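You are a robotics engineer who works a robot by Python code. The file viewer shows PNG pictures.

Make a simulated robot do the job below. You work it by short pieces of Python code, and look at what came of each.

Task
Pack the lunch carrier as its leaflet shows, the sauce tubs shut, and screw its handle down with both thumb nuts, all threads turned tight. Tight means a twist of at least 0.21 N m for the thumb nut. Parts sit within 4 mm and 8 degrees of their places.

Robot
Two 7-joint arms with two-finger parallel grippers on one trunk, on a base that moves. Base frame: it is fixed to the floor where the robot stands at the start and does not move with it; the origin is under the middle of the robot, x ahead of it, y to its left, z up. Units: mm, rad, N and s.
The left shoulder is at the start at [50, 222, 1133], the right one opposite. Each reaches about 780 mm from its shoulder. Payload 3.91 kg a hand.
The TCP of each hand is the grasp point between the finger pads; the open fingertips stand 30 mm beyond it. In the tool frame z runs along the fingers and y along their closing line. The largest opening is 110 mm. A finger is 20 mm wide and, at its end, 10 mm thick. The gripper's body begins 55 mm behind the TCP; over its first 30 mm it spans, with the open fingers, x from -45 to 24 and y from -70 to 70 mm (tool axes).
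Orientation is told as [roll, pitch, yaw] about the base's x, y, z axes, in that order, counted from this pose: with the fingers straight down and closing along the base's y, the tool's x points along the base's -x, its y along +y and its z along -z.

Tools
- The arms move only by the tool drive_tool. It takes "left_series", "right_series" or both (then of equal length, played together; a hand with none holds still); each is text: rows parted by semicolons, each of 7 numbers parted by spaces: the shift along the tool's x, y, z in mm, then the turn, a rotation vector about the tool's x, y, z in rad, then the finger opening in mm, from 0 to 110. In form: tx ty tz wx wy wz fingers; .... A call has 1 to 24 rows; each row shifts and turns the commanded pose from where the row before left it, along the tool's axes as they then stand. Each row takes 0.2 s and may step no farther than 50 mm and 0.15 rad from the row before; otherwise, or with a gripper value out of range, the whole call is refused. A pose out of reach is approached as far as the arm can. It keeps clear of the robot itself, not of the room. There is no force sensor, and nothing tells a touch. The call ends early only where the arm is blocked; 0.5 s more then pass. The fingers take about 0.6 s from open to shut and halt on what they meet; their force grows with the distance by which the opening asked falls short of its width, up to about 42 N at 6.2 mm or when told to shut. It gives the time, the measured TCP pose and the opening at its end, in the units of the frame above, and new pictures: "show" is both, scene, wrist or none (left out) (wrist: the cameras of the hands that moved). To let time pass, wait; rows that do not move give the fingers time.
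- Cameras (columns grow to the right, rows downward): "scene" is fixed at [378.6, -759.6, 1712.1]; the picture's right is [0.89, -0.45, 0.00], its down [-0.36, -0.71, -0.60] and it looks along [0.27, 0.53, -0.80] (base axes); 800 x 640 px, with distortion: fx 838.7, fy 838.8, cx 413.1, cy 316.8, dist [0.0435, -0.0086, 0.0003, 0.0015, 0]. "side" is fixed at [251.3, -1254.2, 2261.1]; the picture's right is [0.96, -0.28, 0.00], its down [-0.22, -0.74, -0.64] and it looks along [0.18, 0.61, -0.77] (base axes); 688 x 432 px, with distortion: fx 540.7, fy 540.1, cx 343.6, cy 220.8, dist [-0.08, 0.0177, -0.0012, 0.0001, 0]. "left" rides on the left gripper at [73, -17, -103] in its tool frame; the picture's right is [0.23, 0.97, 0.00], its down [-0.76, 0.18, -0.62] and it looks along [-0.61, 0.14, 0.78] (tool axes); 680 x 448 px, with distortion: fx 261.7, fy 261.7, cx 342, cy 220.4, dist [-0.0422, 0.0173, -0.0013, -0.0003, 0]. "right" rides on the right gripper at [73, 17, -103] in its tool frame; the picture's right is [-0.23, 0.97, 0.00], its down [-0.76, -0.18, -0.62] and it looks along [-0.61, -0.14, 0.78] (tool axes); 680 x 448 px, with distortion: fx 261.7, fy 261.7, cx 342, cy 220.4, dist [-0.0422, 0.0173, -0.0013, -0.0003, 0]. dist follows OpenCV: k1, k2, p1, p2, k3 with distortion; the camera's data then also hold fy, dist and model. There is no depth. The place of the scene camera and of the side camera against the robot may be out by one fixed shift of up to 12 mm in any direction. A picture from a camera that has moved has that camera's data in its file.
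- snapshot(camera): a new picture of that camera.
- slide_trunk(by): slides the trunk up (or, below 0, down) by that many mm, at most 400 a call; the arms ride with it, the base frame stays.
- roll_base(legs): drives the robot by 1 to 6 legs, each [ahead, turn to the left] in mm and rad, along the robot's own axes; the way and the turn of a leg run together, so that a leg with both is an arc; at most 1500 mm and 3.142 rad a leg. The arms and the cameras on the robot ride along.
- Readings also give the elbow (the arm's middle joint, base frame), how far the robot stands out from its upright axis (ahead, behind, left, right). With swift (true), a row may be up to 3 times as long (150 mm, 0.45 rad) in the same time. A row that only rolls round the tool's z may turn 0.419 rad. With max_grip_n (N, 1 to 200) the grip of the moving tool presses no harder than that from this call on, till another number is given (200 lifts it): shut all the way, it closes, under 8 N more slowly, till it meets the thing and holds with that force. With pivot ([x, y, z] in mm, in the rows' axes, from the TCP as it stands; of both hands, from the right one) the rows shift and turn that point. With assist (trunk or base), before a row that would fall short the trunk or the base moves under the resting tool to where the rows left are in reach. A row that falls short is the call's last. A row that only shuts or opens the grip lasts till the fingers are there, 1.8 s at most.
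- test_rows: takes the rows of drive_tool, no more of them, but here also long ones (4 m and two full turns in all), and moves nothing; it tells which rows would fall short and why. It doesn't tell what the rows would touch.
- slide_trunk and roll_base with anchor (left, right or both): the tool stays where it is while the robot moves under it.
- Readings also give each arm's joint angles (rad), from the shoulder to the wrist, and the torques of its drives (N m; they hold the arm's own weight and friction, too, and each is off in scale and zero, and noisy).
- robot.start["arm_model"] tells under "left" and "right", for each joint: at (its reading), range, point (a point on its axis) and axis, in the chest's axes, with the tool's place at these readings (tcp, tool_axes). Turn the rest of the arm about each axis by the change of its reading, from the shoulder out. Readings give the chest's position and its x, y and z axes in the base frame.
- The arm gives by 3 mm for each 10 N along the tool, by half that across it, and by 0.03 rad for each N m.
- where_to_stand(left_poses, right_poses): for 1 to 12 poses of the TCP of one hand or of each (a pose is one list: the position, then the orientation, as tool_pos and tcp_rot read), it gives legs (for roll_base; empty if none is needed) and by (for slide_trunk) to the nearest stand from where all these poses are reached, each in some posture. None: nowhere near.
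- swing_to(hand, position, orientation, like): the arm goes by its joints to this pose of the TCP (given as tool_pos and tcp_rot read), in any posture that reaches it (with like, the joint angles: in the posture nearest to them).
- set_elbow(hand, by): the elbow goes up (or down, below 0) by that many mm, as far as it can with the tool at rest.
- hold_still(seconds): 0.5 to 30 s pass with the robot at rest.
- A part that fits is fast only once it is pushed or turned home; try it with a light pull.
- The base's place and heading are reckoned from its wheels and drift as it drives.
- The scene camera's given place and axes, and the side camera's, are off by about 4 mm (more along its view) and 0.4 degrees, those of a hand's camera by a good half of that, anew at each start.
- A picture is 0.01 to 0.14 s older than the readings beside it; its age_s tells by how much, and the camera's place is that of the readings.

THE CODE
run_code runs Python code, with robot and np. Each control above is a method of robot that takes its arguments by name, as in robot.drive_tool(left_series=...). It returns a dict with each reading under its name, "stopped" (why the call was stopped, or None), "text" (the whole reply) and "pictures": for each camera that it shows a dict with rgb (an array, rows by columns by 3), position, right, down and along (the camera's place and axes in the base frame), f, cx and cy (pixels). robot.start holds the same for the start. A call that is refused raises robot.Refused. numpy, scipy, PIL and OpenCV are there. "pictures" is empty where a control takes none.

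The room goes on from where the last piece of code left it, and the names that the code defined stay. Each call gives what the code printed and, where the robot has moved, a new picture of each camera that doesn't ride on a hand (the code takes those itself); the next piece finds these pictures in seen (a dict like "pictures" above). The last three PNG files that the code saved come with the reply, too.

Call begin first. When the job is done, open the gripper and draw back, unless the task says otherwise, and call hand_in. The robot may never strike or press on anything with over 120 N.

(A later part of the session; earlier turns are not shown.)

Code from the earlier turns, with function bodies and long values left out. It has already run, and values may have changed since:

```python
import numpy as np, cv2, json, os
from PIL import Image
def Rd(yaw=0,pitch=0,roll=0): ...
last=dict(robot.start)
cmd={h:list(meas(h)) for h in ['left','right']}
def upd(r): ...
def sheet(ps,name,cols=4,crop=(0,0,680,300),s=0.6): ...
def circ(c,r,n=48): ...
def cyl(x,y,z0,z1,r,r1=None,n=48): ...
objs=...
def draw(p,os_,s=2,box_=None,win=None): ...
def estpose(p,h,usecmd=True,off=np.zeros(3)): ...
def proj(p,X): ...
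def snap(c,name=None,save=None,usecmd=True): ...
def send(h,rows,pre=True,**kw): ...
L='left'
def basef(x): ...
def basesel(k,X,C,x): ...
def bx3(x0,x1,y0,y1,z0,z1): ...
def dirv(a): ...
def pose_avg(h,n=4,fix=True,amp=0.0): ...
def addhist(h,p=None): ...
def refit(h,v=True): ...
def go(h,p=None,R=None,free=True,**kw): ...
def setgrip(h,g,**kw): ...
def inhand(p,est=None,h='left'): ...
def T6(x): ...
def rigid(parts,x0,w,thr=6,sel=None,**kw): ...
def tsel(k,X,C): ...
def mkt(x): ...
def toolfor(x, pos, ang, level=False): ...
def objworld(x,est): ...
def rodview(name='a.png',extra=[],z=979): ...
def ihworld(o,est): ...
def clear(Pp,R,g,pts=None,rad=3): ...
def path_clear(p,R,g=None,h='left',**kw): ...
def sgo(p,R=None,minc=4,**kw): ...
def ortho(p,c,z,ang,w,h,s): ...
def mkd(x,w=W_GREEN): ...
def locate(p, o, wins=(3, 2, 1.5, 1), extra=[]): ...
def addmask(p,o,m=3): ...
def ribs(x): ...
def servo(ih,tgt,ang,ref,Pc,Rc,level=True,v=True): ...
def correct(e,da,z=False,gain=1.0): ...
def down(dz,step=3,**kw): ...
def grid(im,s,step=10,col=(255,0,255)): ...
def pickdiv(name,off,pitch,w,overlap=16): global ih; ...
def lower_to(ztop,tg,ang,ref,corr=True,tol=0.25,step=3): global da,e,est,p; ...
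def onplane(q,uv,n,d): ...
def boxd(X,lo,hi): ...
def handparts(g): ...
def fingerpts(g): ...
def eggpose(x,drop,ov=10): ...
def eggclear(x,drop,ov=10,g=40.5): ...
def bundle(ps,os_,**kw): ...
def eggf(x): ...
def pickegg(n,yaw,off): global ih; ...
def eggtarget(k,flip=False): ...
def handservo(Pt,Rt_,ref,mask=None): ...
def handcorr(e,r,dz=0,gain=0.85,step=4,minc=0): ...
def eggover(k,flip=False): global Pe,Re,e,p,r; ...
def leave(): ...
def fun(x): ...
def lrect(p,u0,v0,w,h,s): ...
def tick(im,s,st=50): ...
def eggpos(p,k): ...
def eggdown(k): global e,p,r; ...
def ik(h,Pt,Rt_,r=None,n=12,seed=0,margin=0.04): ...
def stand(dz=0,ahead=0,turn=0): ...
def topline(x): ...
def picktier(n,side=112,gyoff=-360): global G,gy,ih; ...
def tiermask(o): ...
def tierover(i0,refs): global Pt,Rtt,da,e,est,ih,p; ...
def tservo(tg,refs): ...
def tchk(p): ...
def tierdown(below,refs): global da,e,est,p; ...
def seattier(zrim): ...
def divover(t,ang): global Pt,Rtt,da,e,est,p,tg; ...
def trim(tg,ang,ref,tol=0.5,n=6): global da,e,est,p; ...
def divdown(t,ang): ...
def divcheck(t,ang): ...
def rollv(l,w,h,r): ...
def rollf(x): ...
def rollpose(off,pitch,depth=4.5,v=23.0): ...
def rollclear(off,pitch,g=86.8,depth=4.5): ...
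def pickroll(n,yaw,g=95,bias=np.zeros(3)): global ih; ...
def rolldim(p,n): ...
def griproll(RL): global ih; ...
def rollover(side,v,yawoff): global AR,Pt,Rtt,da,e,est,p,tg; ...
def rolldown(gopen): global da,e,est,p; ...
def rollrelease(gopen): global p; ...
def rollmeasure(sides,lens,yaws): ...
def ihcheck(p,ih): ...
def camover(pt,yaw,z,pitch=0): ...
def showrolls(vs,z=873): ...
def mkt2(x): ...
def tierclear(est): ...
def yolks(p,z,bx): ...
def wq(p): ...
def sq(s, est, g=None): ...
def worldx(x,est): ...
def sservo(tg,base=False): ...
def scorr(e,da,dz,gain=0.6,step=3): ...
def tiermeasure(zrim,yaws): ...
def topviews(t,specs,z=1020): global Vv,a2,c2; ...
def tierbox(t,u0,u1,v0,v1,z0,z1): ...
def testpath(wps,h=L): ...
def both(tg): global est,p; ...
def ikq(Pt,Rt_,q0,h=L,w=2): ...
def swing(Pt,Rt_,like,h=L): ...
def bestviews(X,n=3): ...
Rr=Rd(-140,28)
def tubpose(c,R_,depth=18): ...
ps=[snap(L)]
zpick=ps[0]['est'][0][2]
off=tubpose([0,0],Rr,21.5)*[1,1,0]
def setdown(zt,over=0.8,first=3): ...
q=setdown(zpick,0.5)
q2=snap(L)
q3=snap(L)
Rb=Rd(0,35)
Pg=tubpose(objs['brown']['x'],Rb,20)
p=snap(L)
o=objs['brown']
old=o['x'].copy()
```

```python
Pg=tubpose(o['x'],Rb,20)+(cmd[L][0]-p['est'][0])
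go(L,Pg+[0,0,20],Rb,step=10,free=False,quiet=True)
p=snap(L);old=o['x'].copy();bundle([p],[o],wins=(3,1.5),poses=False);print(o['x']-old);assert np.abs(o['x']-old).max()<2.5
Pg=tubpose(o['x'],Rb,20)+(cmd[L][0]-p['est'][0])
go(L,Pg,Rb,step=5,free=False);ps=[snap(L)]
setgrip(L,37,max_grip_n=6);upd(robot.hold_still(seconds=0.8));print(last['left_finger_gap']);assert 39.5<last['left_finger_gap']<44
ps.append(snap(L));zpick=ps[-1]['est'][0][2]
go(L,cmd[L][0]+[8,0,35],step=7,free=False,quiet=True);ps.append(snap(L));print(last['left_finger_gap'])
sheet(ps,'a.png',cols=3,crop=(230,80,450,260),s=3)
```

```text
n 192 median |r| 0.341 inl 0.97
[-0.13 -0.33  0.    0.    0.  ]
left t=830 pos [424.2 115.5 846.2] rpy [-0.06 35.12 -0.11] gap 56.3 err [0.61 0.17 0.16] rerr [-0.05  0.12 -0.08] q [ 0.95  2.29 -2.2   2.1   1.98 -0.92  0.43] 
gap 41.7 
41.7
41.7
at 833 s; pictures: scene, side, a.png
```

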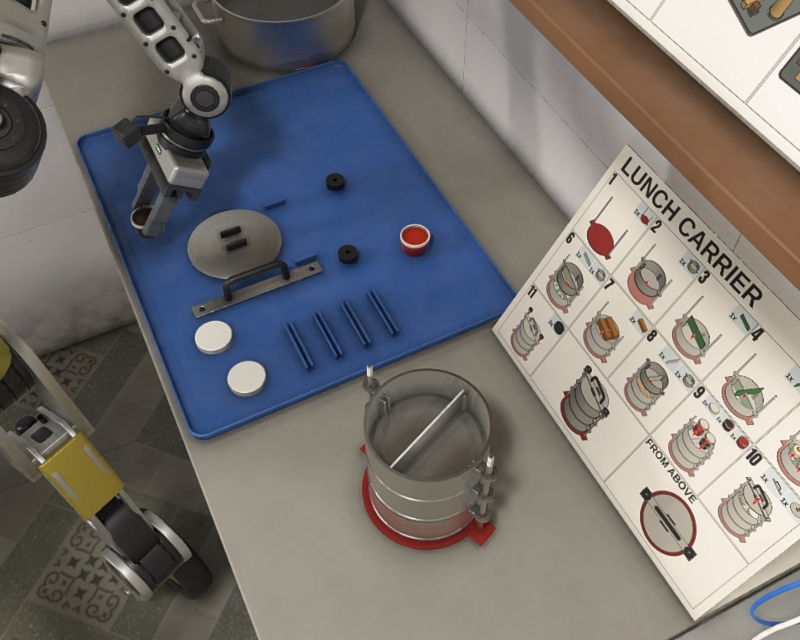

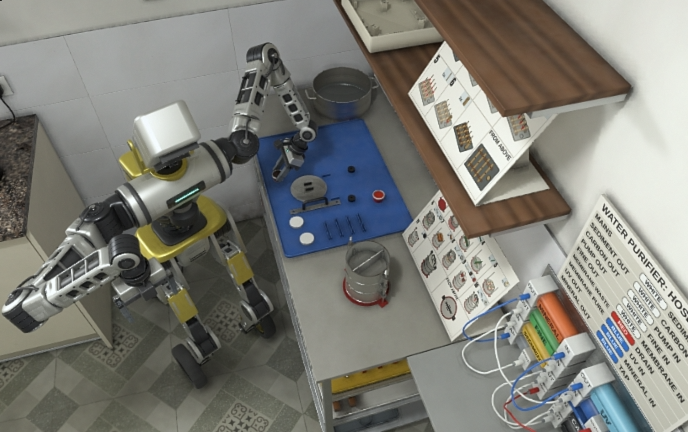

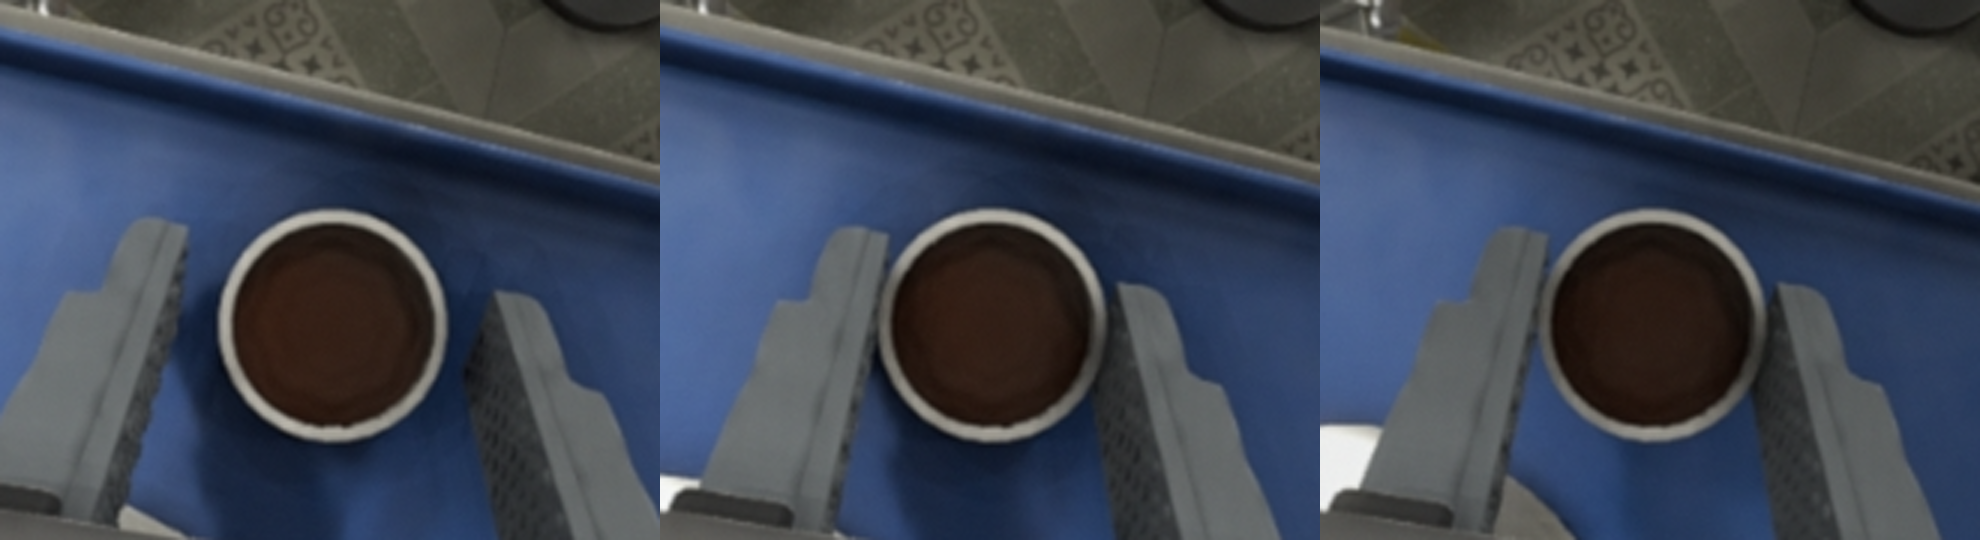

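```python
Rb2=Rd(-140,35);off=tubpose([0,0],Rb2,20)*[1,1,0]
print(testpath([([560,140,905],Rb),([680,110,905],Rd(-70,35)),(off+[748,35,900],Rb2),(off+[748,35,846],Rb2)]))
go(L,[560,140,905],step=15,free=False,quiet=True)
go(L,[680,110,905],Rd(-70,35),step=15,rstep=0.09,free=False,quiet=True)
go(L,off+[748,35,895],Rb2,step=15,rstep=0.09,free=False)
q=setdown(zpick,0.5)
setgrip(L,54,max_grip_n=6);upd(robot.hold_still(seconds=0.5));q2=snap(L)
go(L,cmd[L][0]+[0,0,40],step=8,quiet=True);q3=snap(L)
o=objs['brown'];o['x']=np.array([748,35,830.8,21.2,18.4]);bundle([q3],[o],wins=(5,3,1.5),poses=False);print(o['x'])
sheet([q,q2,q3],'a.png',cols=3,crop=(230,80,450,260),s=3)
```

```text
every row is in reach
left t=842 pos [737.5  26.9 895.3] rpy [   0.29   35.07 -140.2 ] gap 41.7 err [-1.71 -0.73  0.3 ] rerr [-0.14 -0.2  -0.37] q [ 0.78  1.98 -1.5   1.91  0.96 -1.08 -0.98] 
z 2.5975295654096726 hand-cmd [-0.61 -0.81 -0.47]
z 0.4171320723797862 hand-cmd [-0.77 -0.96  0.45]
gap 53.5 
n 144 median |r| 0.179 inl 0.99
[747.62  34.35 830.8   21.2   18.4 ]
at 847 s; pictures: scene, side, a.png
```

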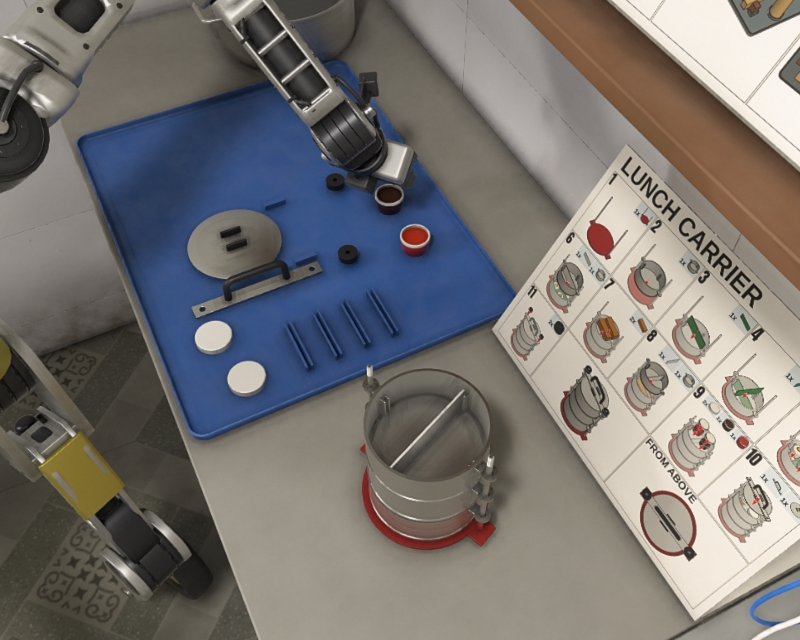

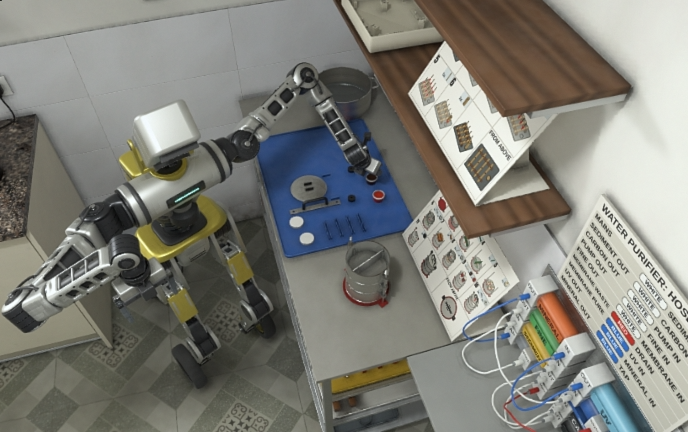

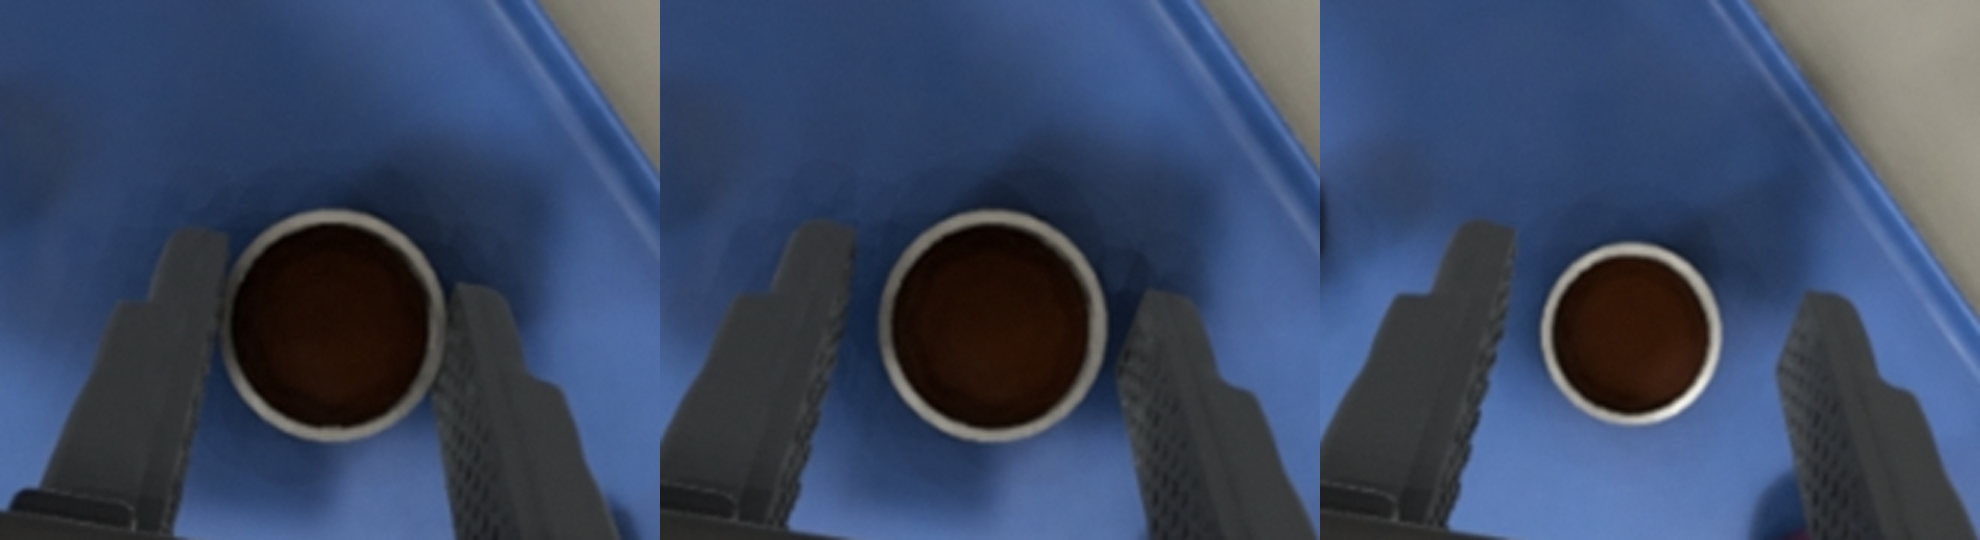

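```python
vs=[]
for P_,yaw in (([745,-55,880],-180),([745,-55,875],-90),([745,-95,870],-90),([748,34,875],-90),([748,34,875],-10)):
    go(L,P_,Rd(yaw),g=70,quiet=True,max_grip_n=200);vs.append(snap(L))
for n in('red','brown'): objs[n]['fix']=[];objs[n]['w']=[(1,1,0),(0,-1,0)]
far=lambda k,X,C,x:((X[:,:2]-x[:2])@(C[:2]-x[:2])<0)|(k==1)
for n in('red','brown'): objs[n]['sel']=far
bundle(vs,[objs['red'],objs['brown']],wins=(3,2,1.5,1));print(objs['red']['x'],objs['brown']['x'],[q['d'][:3].round(1) for q in vs])
ims=[]
for q in vs[:3]:
    u=proj(q,objs['red']['x'][:3]-[0,0,8])[0].astype(int);ims.append(draw(q,[objs['red']],s=6,box_=(u[0]-55,max(u[1]-55,0),u[0]+55,max(u[1]-55,0)+110)))
sheet(ims,'a.png',cols=3,s=1);print(last['left_joint angles'])
```

```text
n 903 median |r| 0.081 inl 0.98
[745.12 -54.28 830.72  21.09  18.76] [748.32  34.94 829.99  21.21  18.79] [array([0.2, 0.1, 0. ]), array([-0.2,  0.5, -0.1]), array([ 0.3, -0. ,  0. ]), array([-0.2, -0.2,  0.2]), array([-0.1, -0.4, -0.2])]
[0.654, 1.944, -1.485, 1.456, 2.07, -0.866, 0.311]
at 857 s; pictures: scene, side, a.png
```

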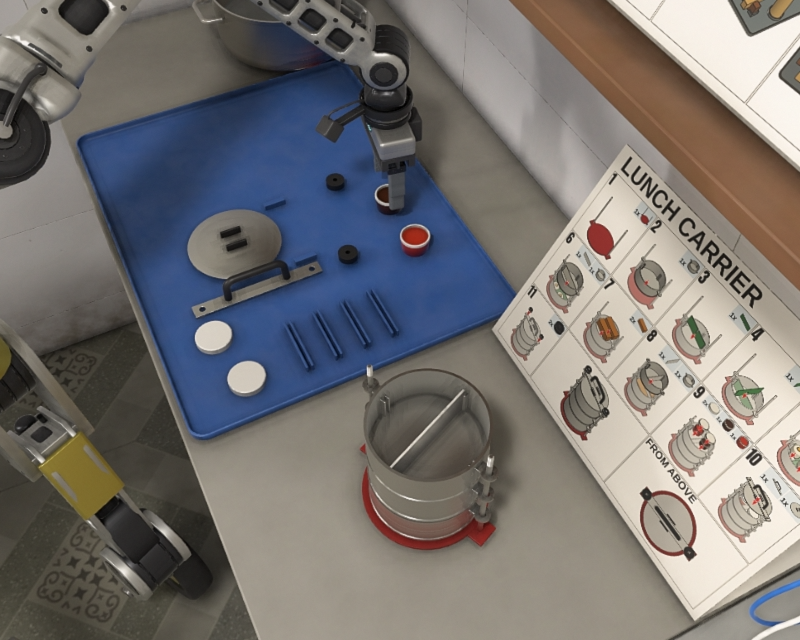

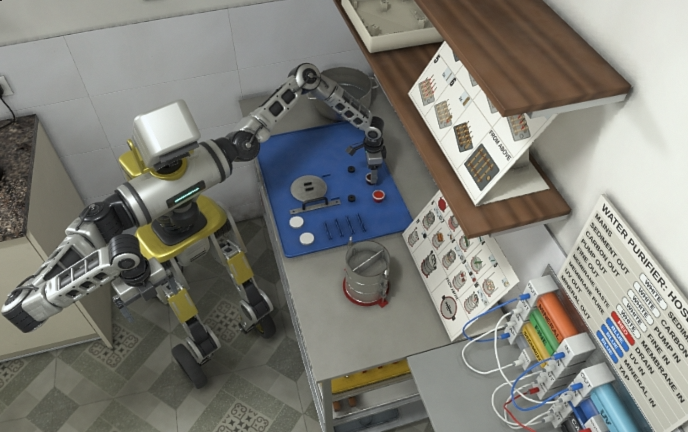

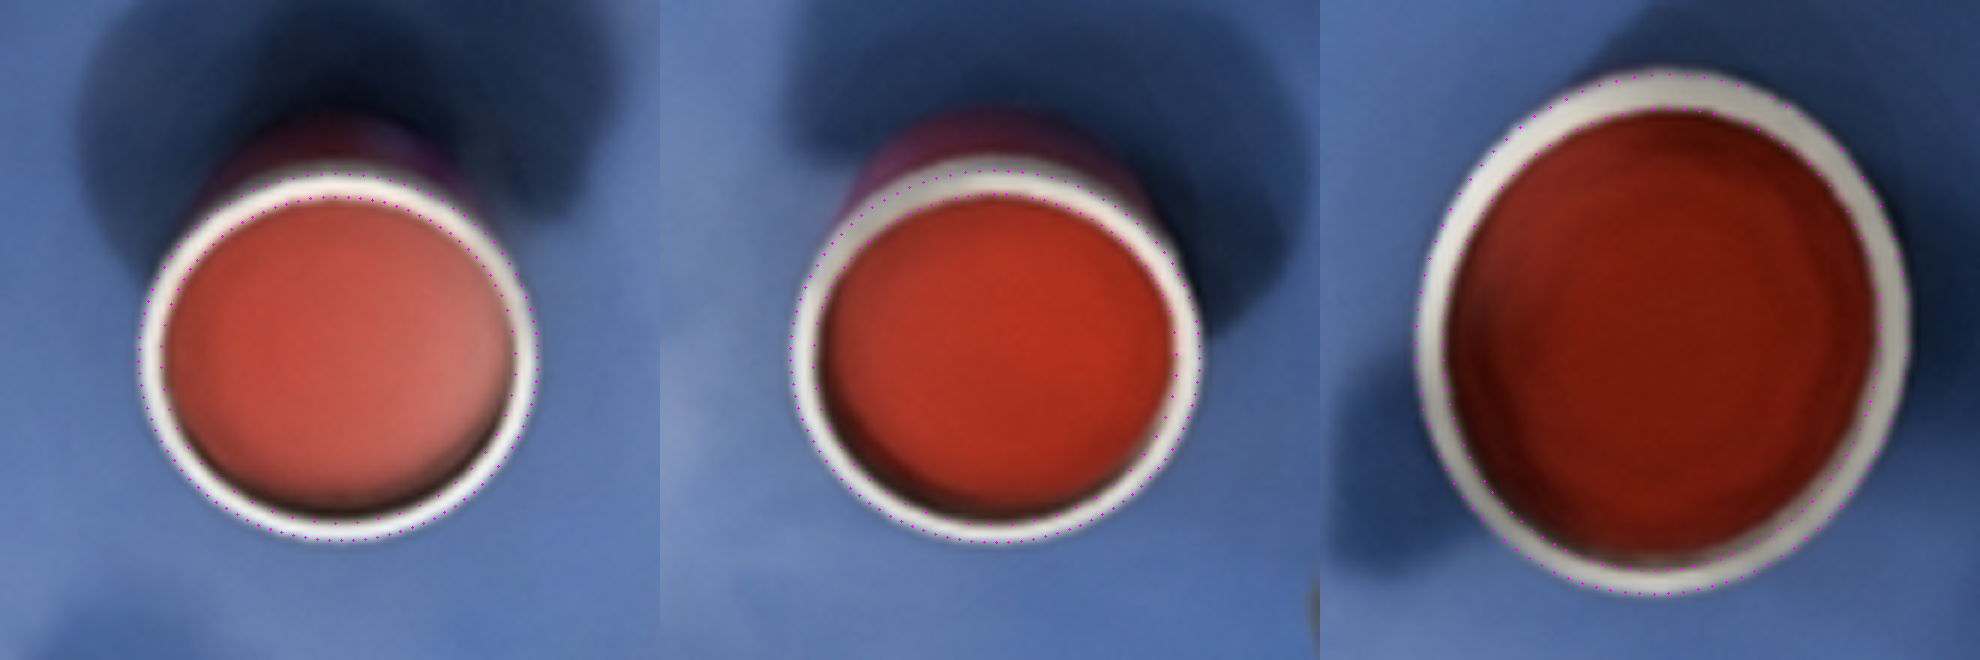

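```python
c1=objs['cap1']['x'];print(objs['cap1'])
print(testpath([([600,-120,930],Rd(-90)),([490,-170,880],Rd(-90)),([c1[0],c1[1],862],Rd(-90)),([c1[0],c1[1],835],Rd(-90))]))
go(L,[600,-120,930],Rd(-90),quiet=True,g=62)
go(L,[490,-170,880],Rd(-90),step=25);v1=snap(L)
go(L,[c1[0],c1[1],862],Rd(-90),step=12);v2=snap(L);print(last['left_elbow'])
def mkcap(c,z,r=24.0): return dict(x=np.array([c[0],c[1],z,r],float),f=lambda x:[circ(x[:3],x[3],64)],w=(1,1,0),thr=15)
cp=mkcap(c1,813.7);bundle([v1,v2],[cp],wins=(4,2,1.5,1));print(cp['x'])
Image.fromarray(draw(v2,[cp],s=5,box_=(200,60,480,260))).save('a.png')
```

```text
{'x': array([ 453.09, -158.03,  808.  ,  813.64,   23.95]), 'f': <function <lambda> at 0x7f8563705580>, 'w': (1, 0, 0), 'thr': 20, 'sel': <function <lambda>.<locals>.<lambda> at 0x7f8563706020>, 'fix': [2]}
every row is in reach
left t=862 pos [ 487.5 -169.8  879.4] rpy [  0.11  -0.11 -90.24] gap 61.6 err [-2.5  0.2 -0.6] rerr [-0.11 -0.11 -0.24] q [ 0.53  1.68 -1.04  2.41  1.24 -1.17  0.4 ] 
left t=863 pos [ 451.7 -158.6  860.3] rpy [  0.    -0.11 -90.24] gap 61.6 err [-1.39 -0.57 -1.7 ] rerr [-0.11  0.   -0.24] q [ 0.47  1.62 -1.1   2.5   1.07 -1.17  0.56] 
[576.6, 70.8, 1172.4]
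n 165 median |r| 0.121 inl 1.0
[ 453.56 -157.76  813.93   23.88]
at 863 s; pictures: scene, side, a.png
```

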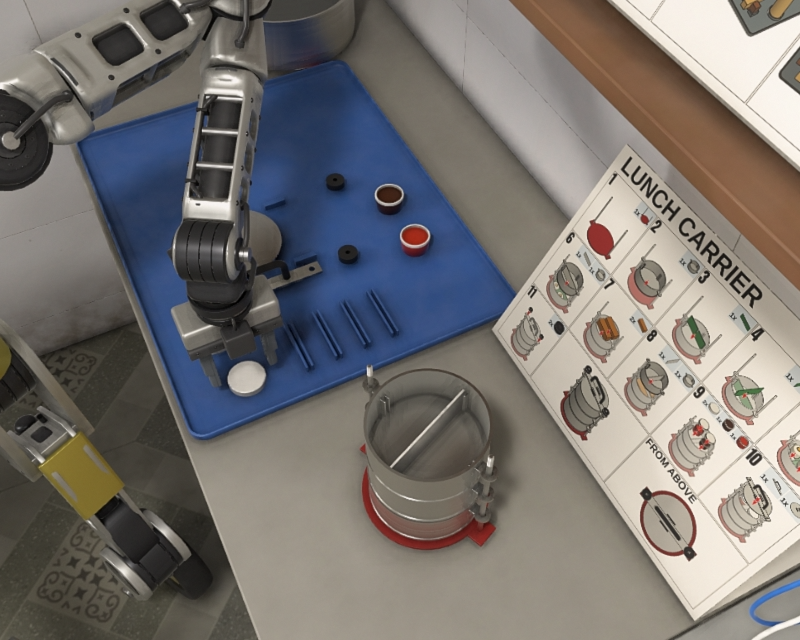

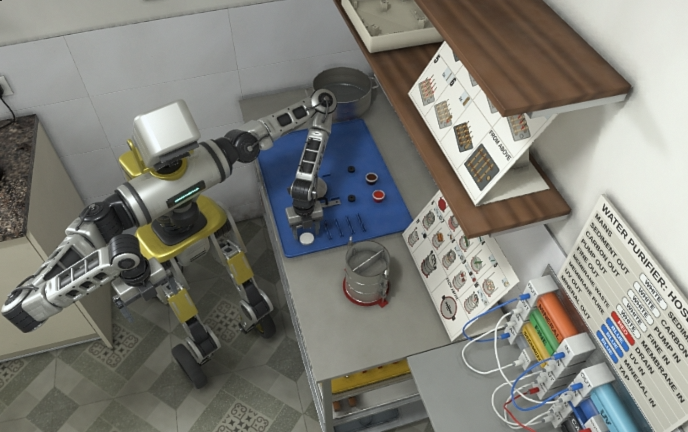

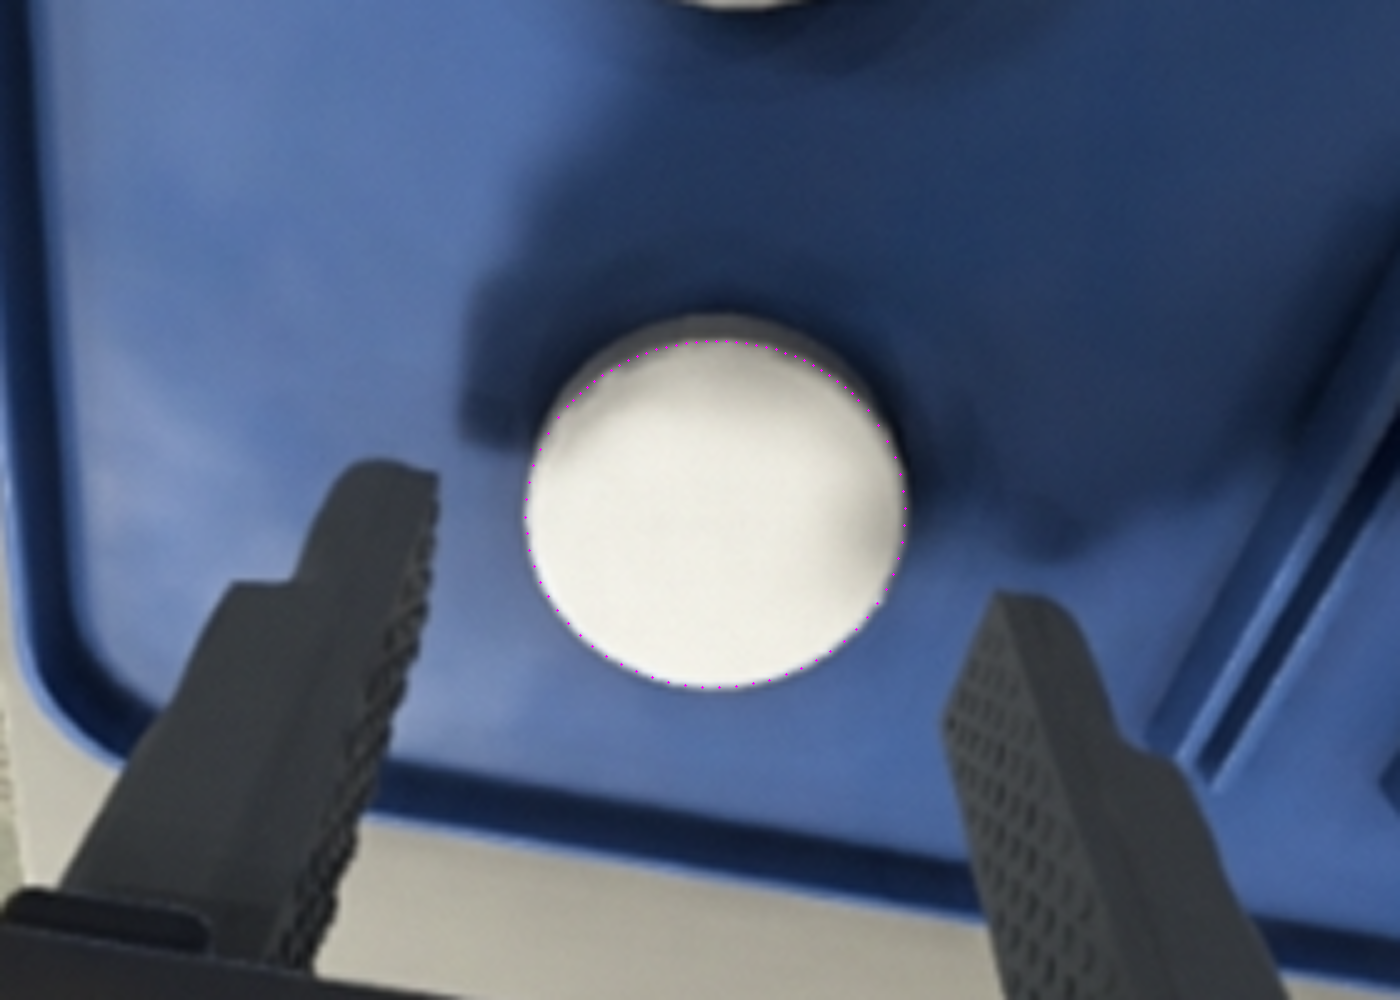

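```python
def relfit(p,o,fix=[3],wins=(4,2,1.5,1)):
    q=dict(o);q['x']=o['x'].copy();q['fix']=fix;bundle([p],[q],wins=wins,poses=False,verbose=False);return q
def capgrab(cp,R_,dz=22.6,force=12):
    for z in (8,0):
        p=snap(L);q=relfit(p,cp);err=p['est'][0]-(q['x'][:3]+[0,0,dz]);print('err',err)
        go(L,cmd[L][0]-err*[.8,.8,1]+[0,0,z],R_,step=4,free=False,quiet=True)
    p=snap(L);q=relfit(p,cp);err=p['est'][0]-(q['x'][:3]+[0,0,dz]);print('err',err,'hand-cmd',p['est'][0]-cmd[L][0])
    setgrip(L,40,max_grip_n=force);upd(robot.hold_still(seconds=0.5));print(last['left_finger_gap']);assert 44<last['left_finger_gap']<50
    return p
cp['x'][3]=23.9
p=capgrab(cp,Rd(-90));ps=[p,snap(L)]
go(L,cmd[L][0]+[6,-6,22],step=6,free=False,quiet=True);ps.append(snap(L));print(last['left_finger_gap'])
sheet(ps,'a.png',cols=3,crop=(230,80,450,260),s=3)
```

```text
err [-1.31 -0.67 24.61]
err [-0.89  0.12  8.34]
err [ 0.5   0.59 -0.02] hand-cmd [-0.67  0.46 -0.63]
gap 47.2 
47.2
47.2
at 868 s; pictures: scene, side, a.png
```

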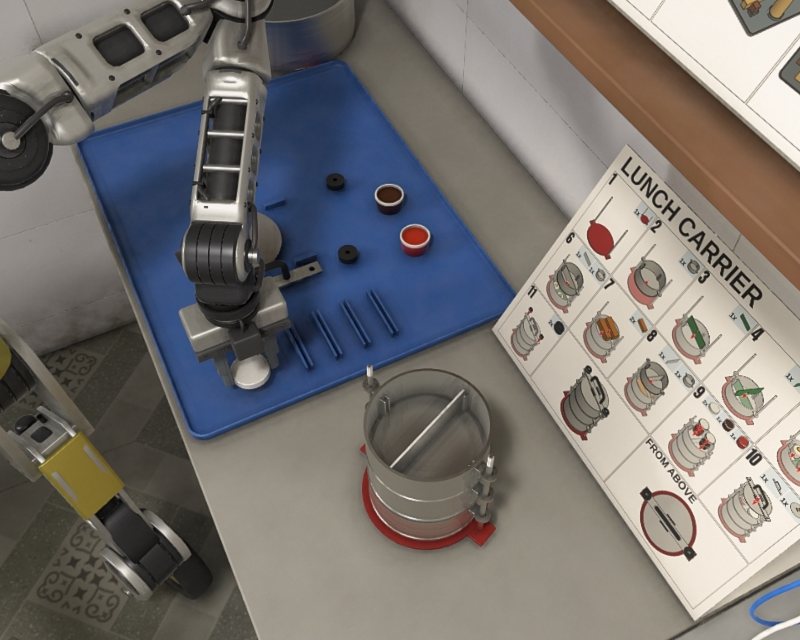

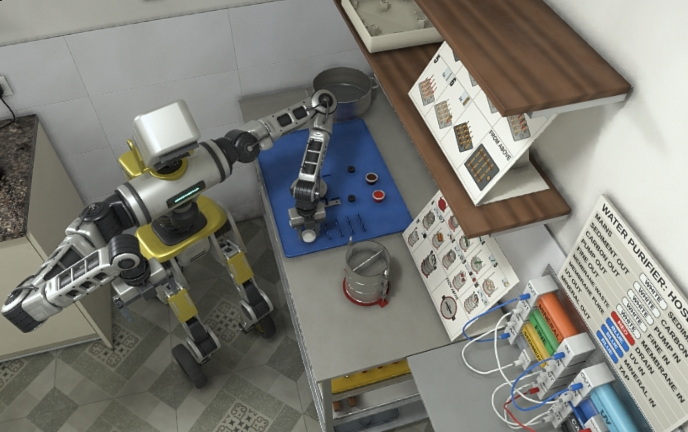

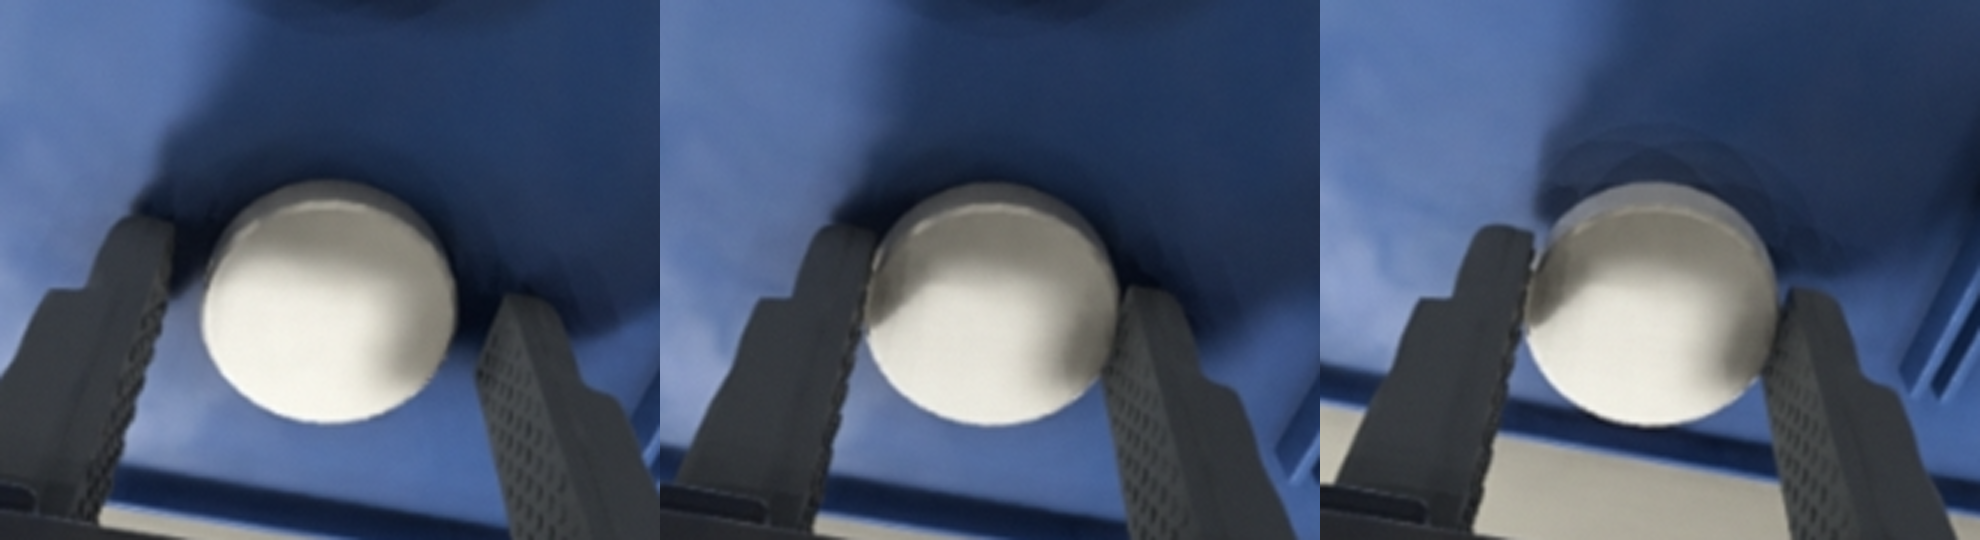

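```python
def capih(ps):
    o=rigid([circ((0,0,0),23.9,64)],[0,0,-22.6,0,0,0],None,8);o['fix']=[3,4,5]
    o['prior']=lambda v:np.r_[v[1]/0.5]
    bundle([wq(q) for q in ps],[o],wins=(3,2,1.5,1),poses=False);print('in hand',o['x'][:3]);return o
go(L,[520,-175,880],step=15,free=False,quiet=True);i1=snap(L)
go(L,[640,-130,900],step=25,free=False,quiet=True);i2=snap(L)
ih=capih([ps[2],i1,i2])
def capmask(ih): return dict(x=ih['x'],f=lambda x:[cyl(x[0],x[1],x[2]-9.2,x[2],24.3)])
def tubrel(tub,save=None):
    p=snap(L);addmask(p,capmask(ih));q=dict(tub);q['x']=tub['x'].copy();q['fix']=[2,3,4];q['sel']=lambda k,X,C,x:((X[:,:2]-x[:2])@(C[:2]-x[:2])<300)|(k==1)
    bundle([p],[q],wins=(3,2,1.5,1),poses=False);c,Rw=objworld(ih['x'],p['est']);e=c-q['x'][:3]
    print('cap top - rim',e,'tub',q['x'][:3],'hand-cmd',p['est'][0]-cmd[L][0],'tilt',np.degrees(Rw[:2,2]))
    if save: Image.fromarray(draw(p,[q,ihworld(ih,p['est'])],s=6,box_=(230,40,450,250))).save(save)
    return p,e
tub=objs['red'];tub['x'][2]=830.5
tg=tub['x'][:3]+[0,0,8.8]
Pt,Rtt=toolfor(ih['x'],tg,-90);print(Pt)
go(L,Pt+[0,-45,25],Rtt,step=25,free=False,quiet=True)
go(L,Pt+[0,-36,8],Rtt,step=8,free=False,quiet=True)
p,e=tubrel(tub,'a.png')
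```

```text
n 179 median |r| 0.122 inl 0.94
in hand [  0.74   0.05 -22.01]
[745.07 -53.54 861.31]
n 111 median |r| 0.117 inl 0.89
cap top - rim [ -0.34 -36.42  16.21] tub [744.61 -54.19 830.5 ] hand-cmd [-0.88 -0.37 -0.59] tilt [-0.1 -0.1]
at 874 s; pictures: scene, side, a.png
```

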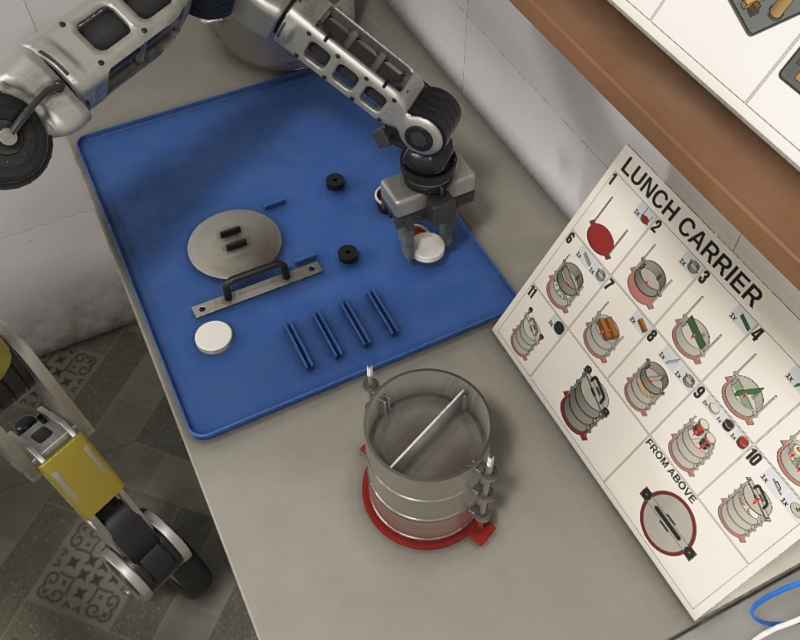

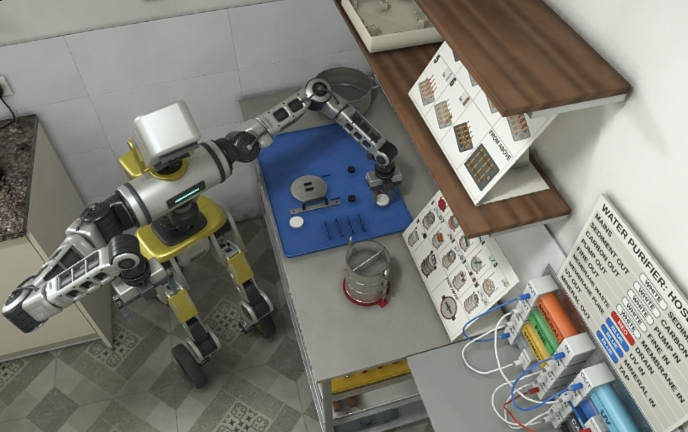

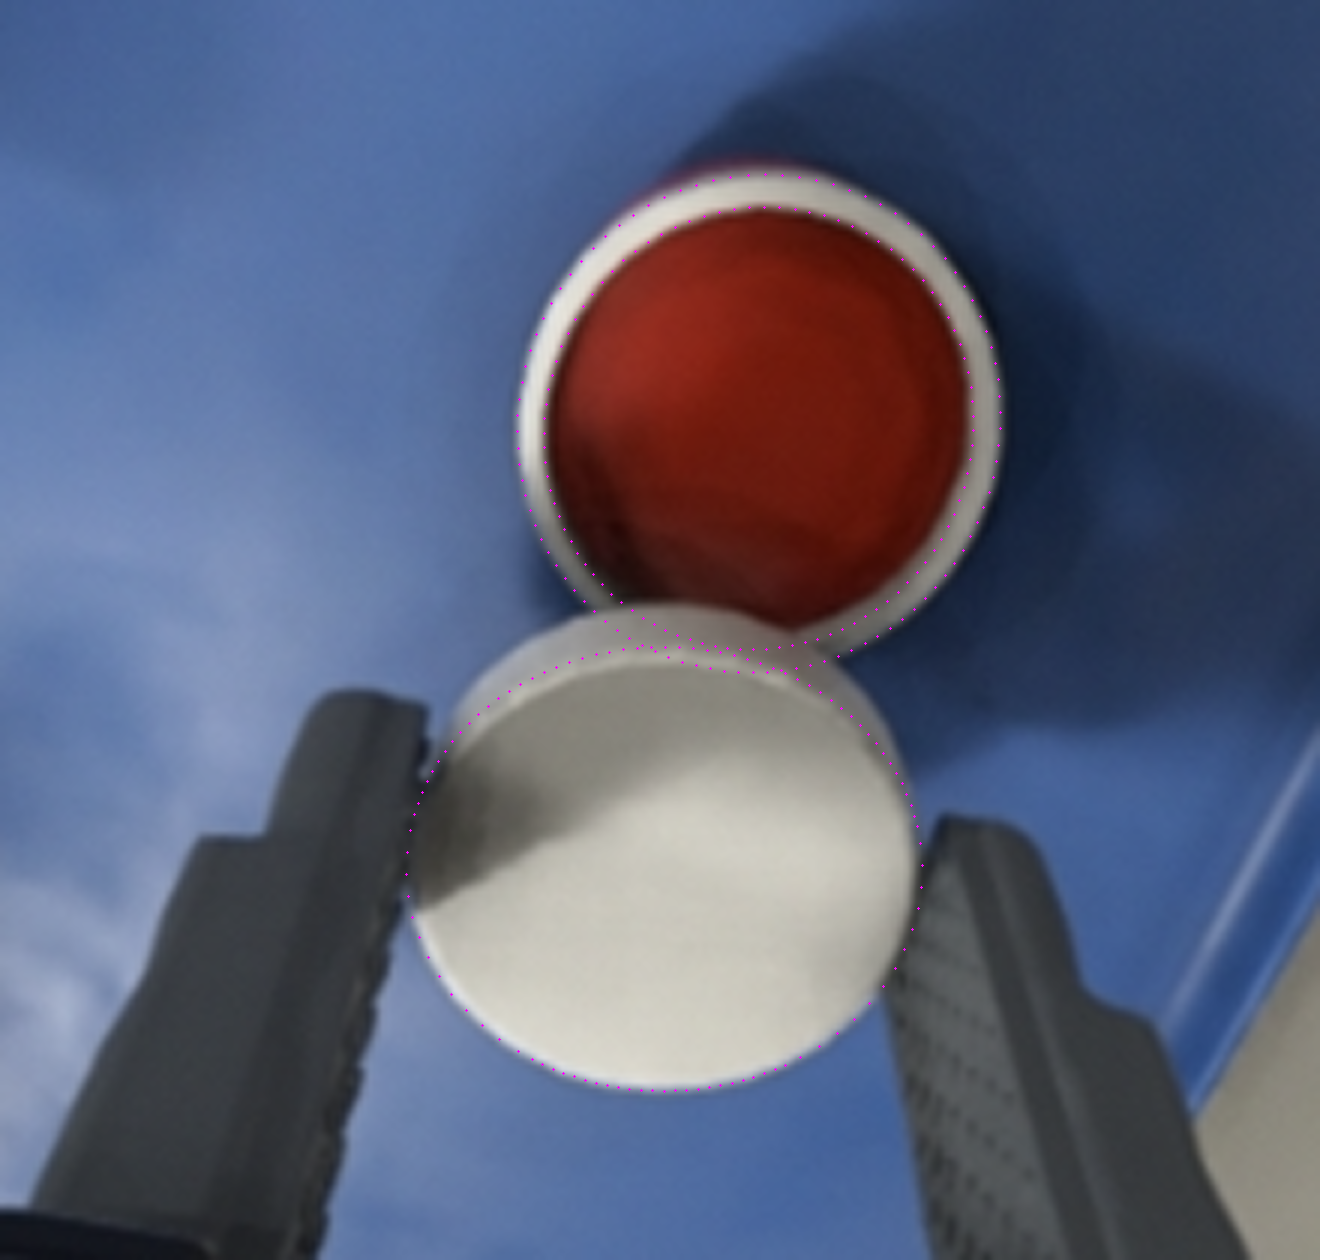

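```python
go(L,cmd[L][0]-e*[1,1,0]+[0,-12,-3],step=8,free=False,quiet=True)
p,e=tubrel(tub);m0=p['est'][0].copy()
go(L,cmd[L][0]-e*[0.7,1,0],step=6,free=False,quiet=True)
p=snap(L);print('now',e+p['est'][0]-m0);ps=[p];ss=[snap('scene')]
for dz in (3,2.5,2.5):
    go(L,cmd[L][0]-[0,0,dz],step=1.5,free=False,quiet=True);p=snap(L);ps.append(p);print('now',e+p['est'][0]-m0,'hand-cmd',p['est'][0]-cmd[L][0])
ss.append(snap('scene'))
sheet(ps,'a.png',cols=4,crop=(270,100,410,240),s=3.5);sheet(ss,'b.png',cols=2,crop=(375,195,455,275),s=9)
```

```text
n 35 median |r| 0.06 inl 1.0
cap top - rim [ -0.22 -11.9   13.18] tub [744.55 -54.31 830.5 ] hand-cmd [-1.21 -0.38 -0.62] tilt [-0.2  -0.07]
now [ 0.46 -0.49 12.62]
now [ 0.06 -0.58  9.96] hand-cmd [-1.09 -0.95 -0.84]
now [0.16 0.15 8.05] hand-cmd [-0.98 -0.23 -0.25]
now [ 0.61 -0.04  6.43] hand-cmd [-0.53 -0.42  0.63]
at 878 s; pictures: scene, side, a.png, b.png
```

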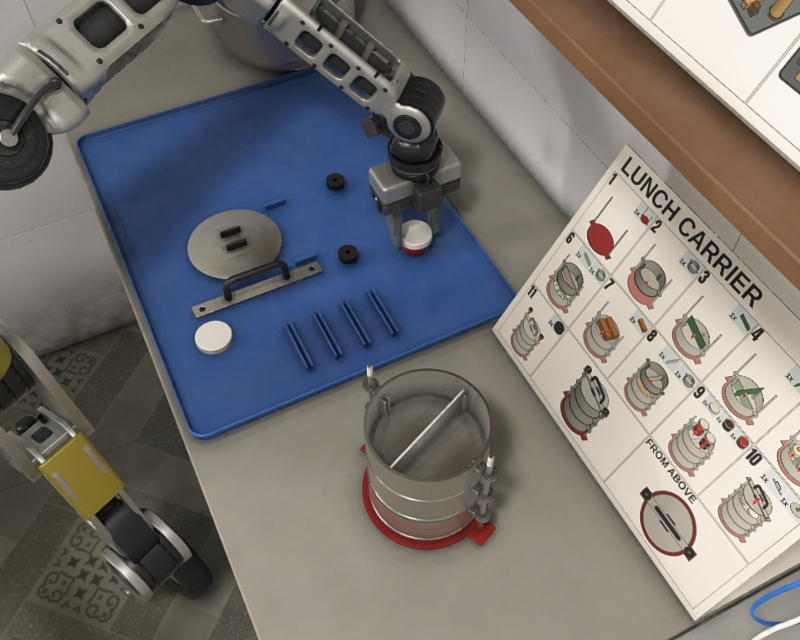

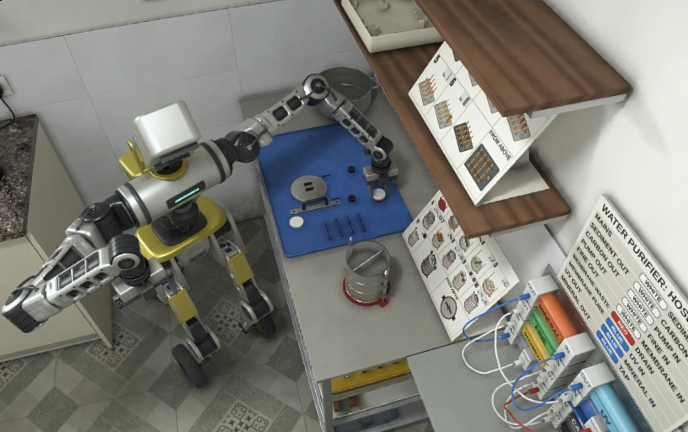

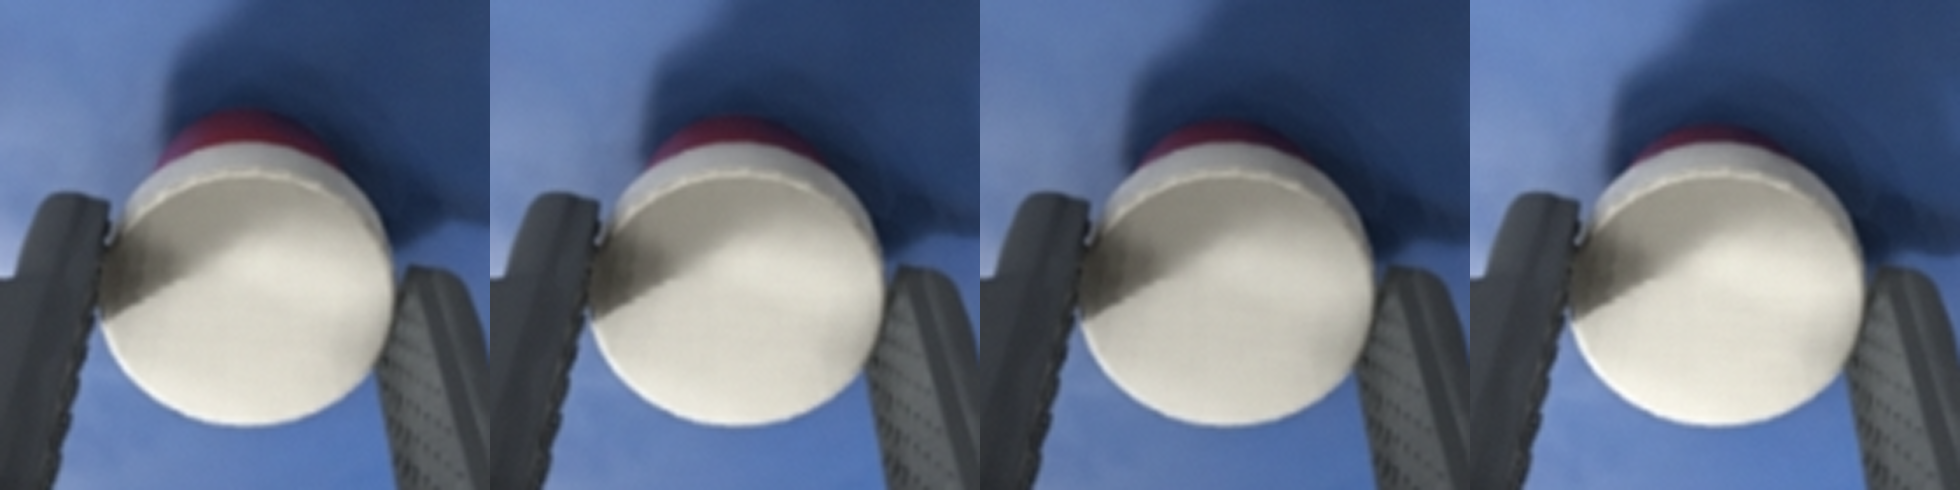

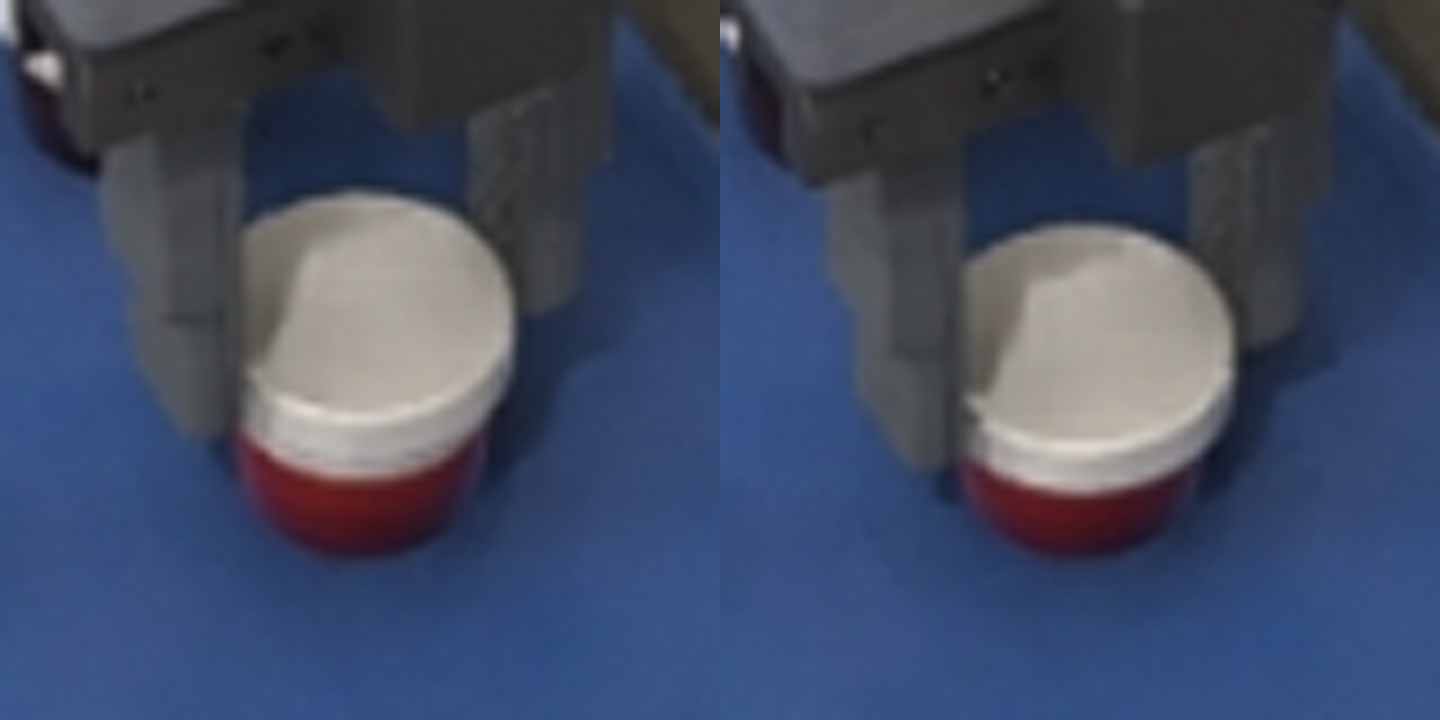

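```python
setgrip(L,40,max_grip_n=20)
def pressstep(dz):
    go(L,cmd[L][0]-[0,0,dz],step=1.5,free=False,quiet=True);p=snap(L)
    o=dict(ih);o['x']=ih['x'].copy();o['prior']=lambda v:np.r_[v[1]/0.5];bundle([wq(p)],[o],wins=(2,1.5,1),poses=False,verbose=False)
    zz=estpose(p,L,False)[0][2]
    print('cap top z %.2f'%(zz+ih['x'][2]),'lag %.2f'%(zz-cmd[L][0][2]),'in-hand',o['x'][:3]-ih['x'][:3],last['left_finger_gap'],last['stopped']);return p
ps=[]
for i in range(5): ps.append(pressstep(1.5))
sheet(ps[1:],'a.png',cols=4,crop=(270,100,410,240),s=3.5);sheet([snap('scene')],'b.png',cols=1,crop=(375,195,455,275),s=9)
```

```text
gap 46.5 
cap top z 834.23 lag -0.57 in-hand [ 0.41 -0.07 -0.61] 46.5 None
cap top z 833.05 lag -0.25 in-hand [ 0.49 -0.   -0.72] 46.5 None
cap top z 833.21 lag 1.41 in-hand [ 0.38 -0.07 -0.58] 46.5 None
cap top z 833.16 lag 2.86 in-hand [ 0.49 -0.   -0.71] 46.5 None
cap top z 833.13 lag 4.33 in-hand [ 0.36 -0.04 -0.56] 46.5 None
at 881 s; pictures: scene, side, a.png, b.png
```

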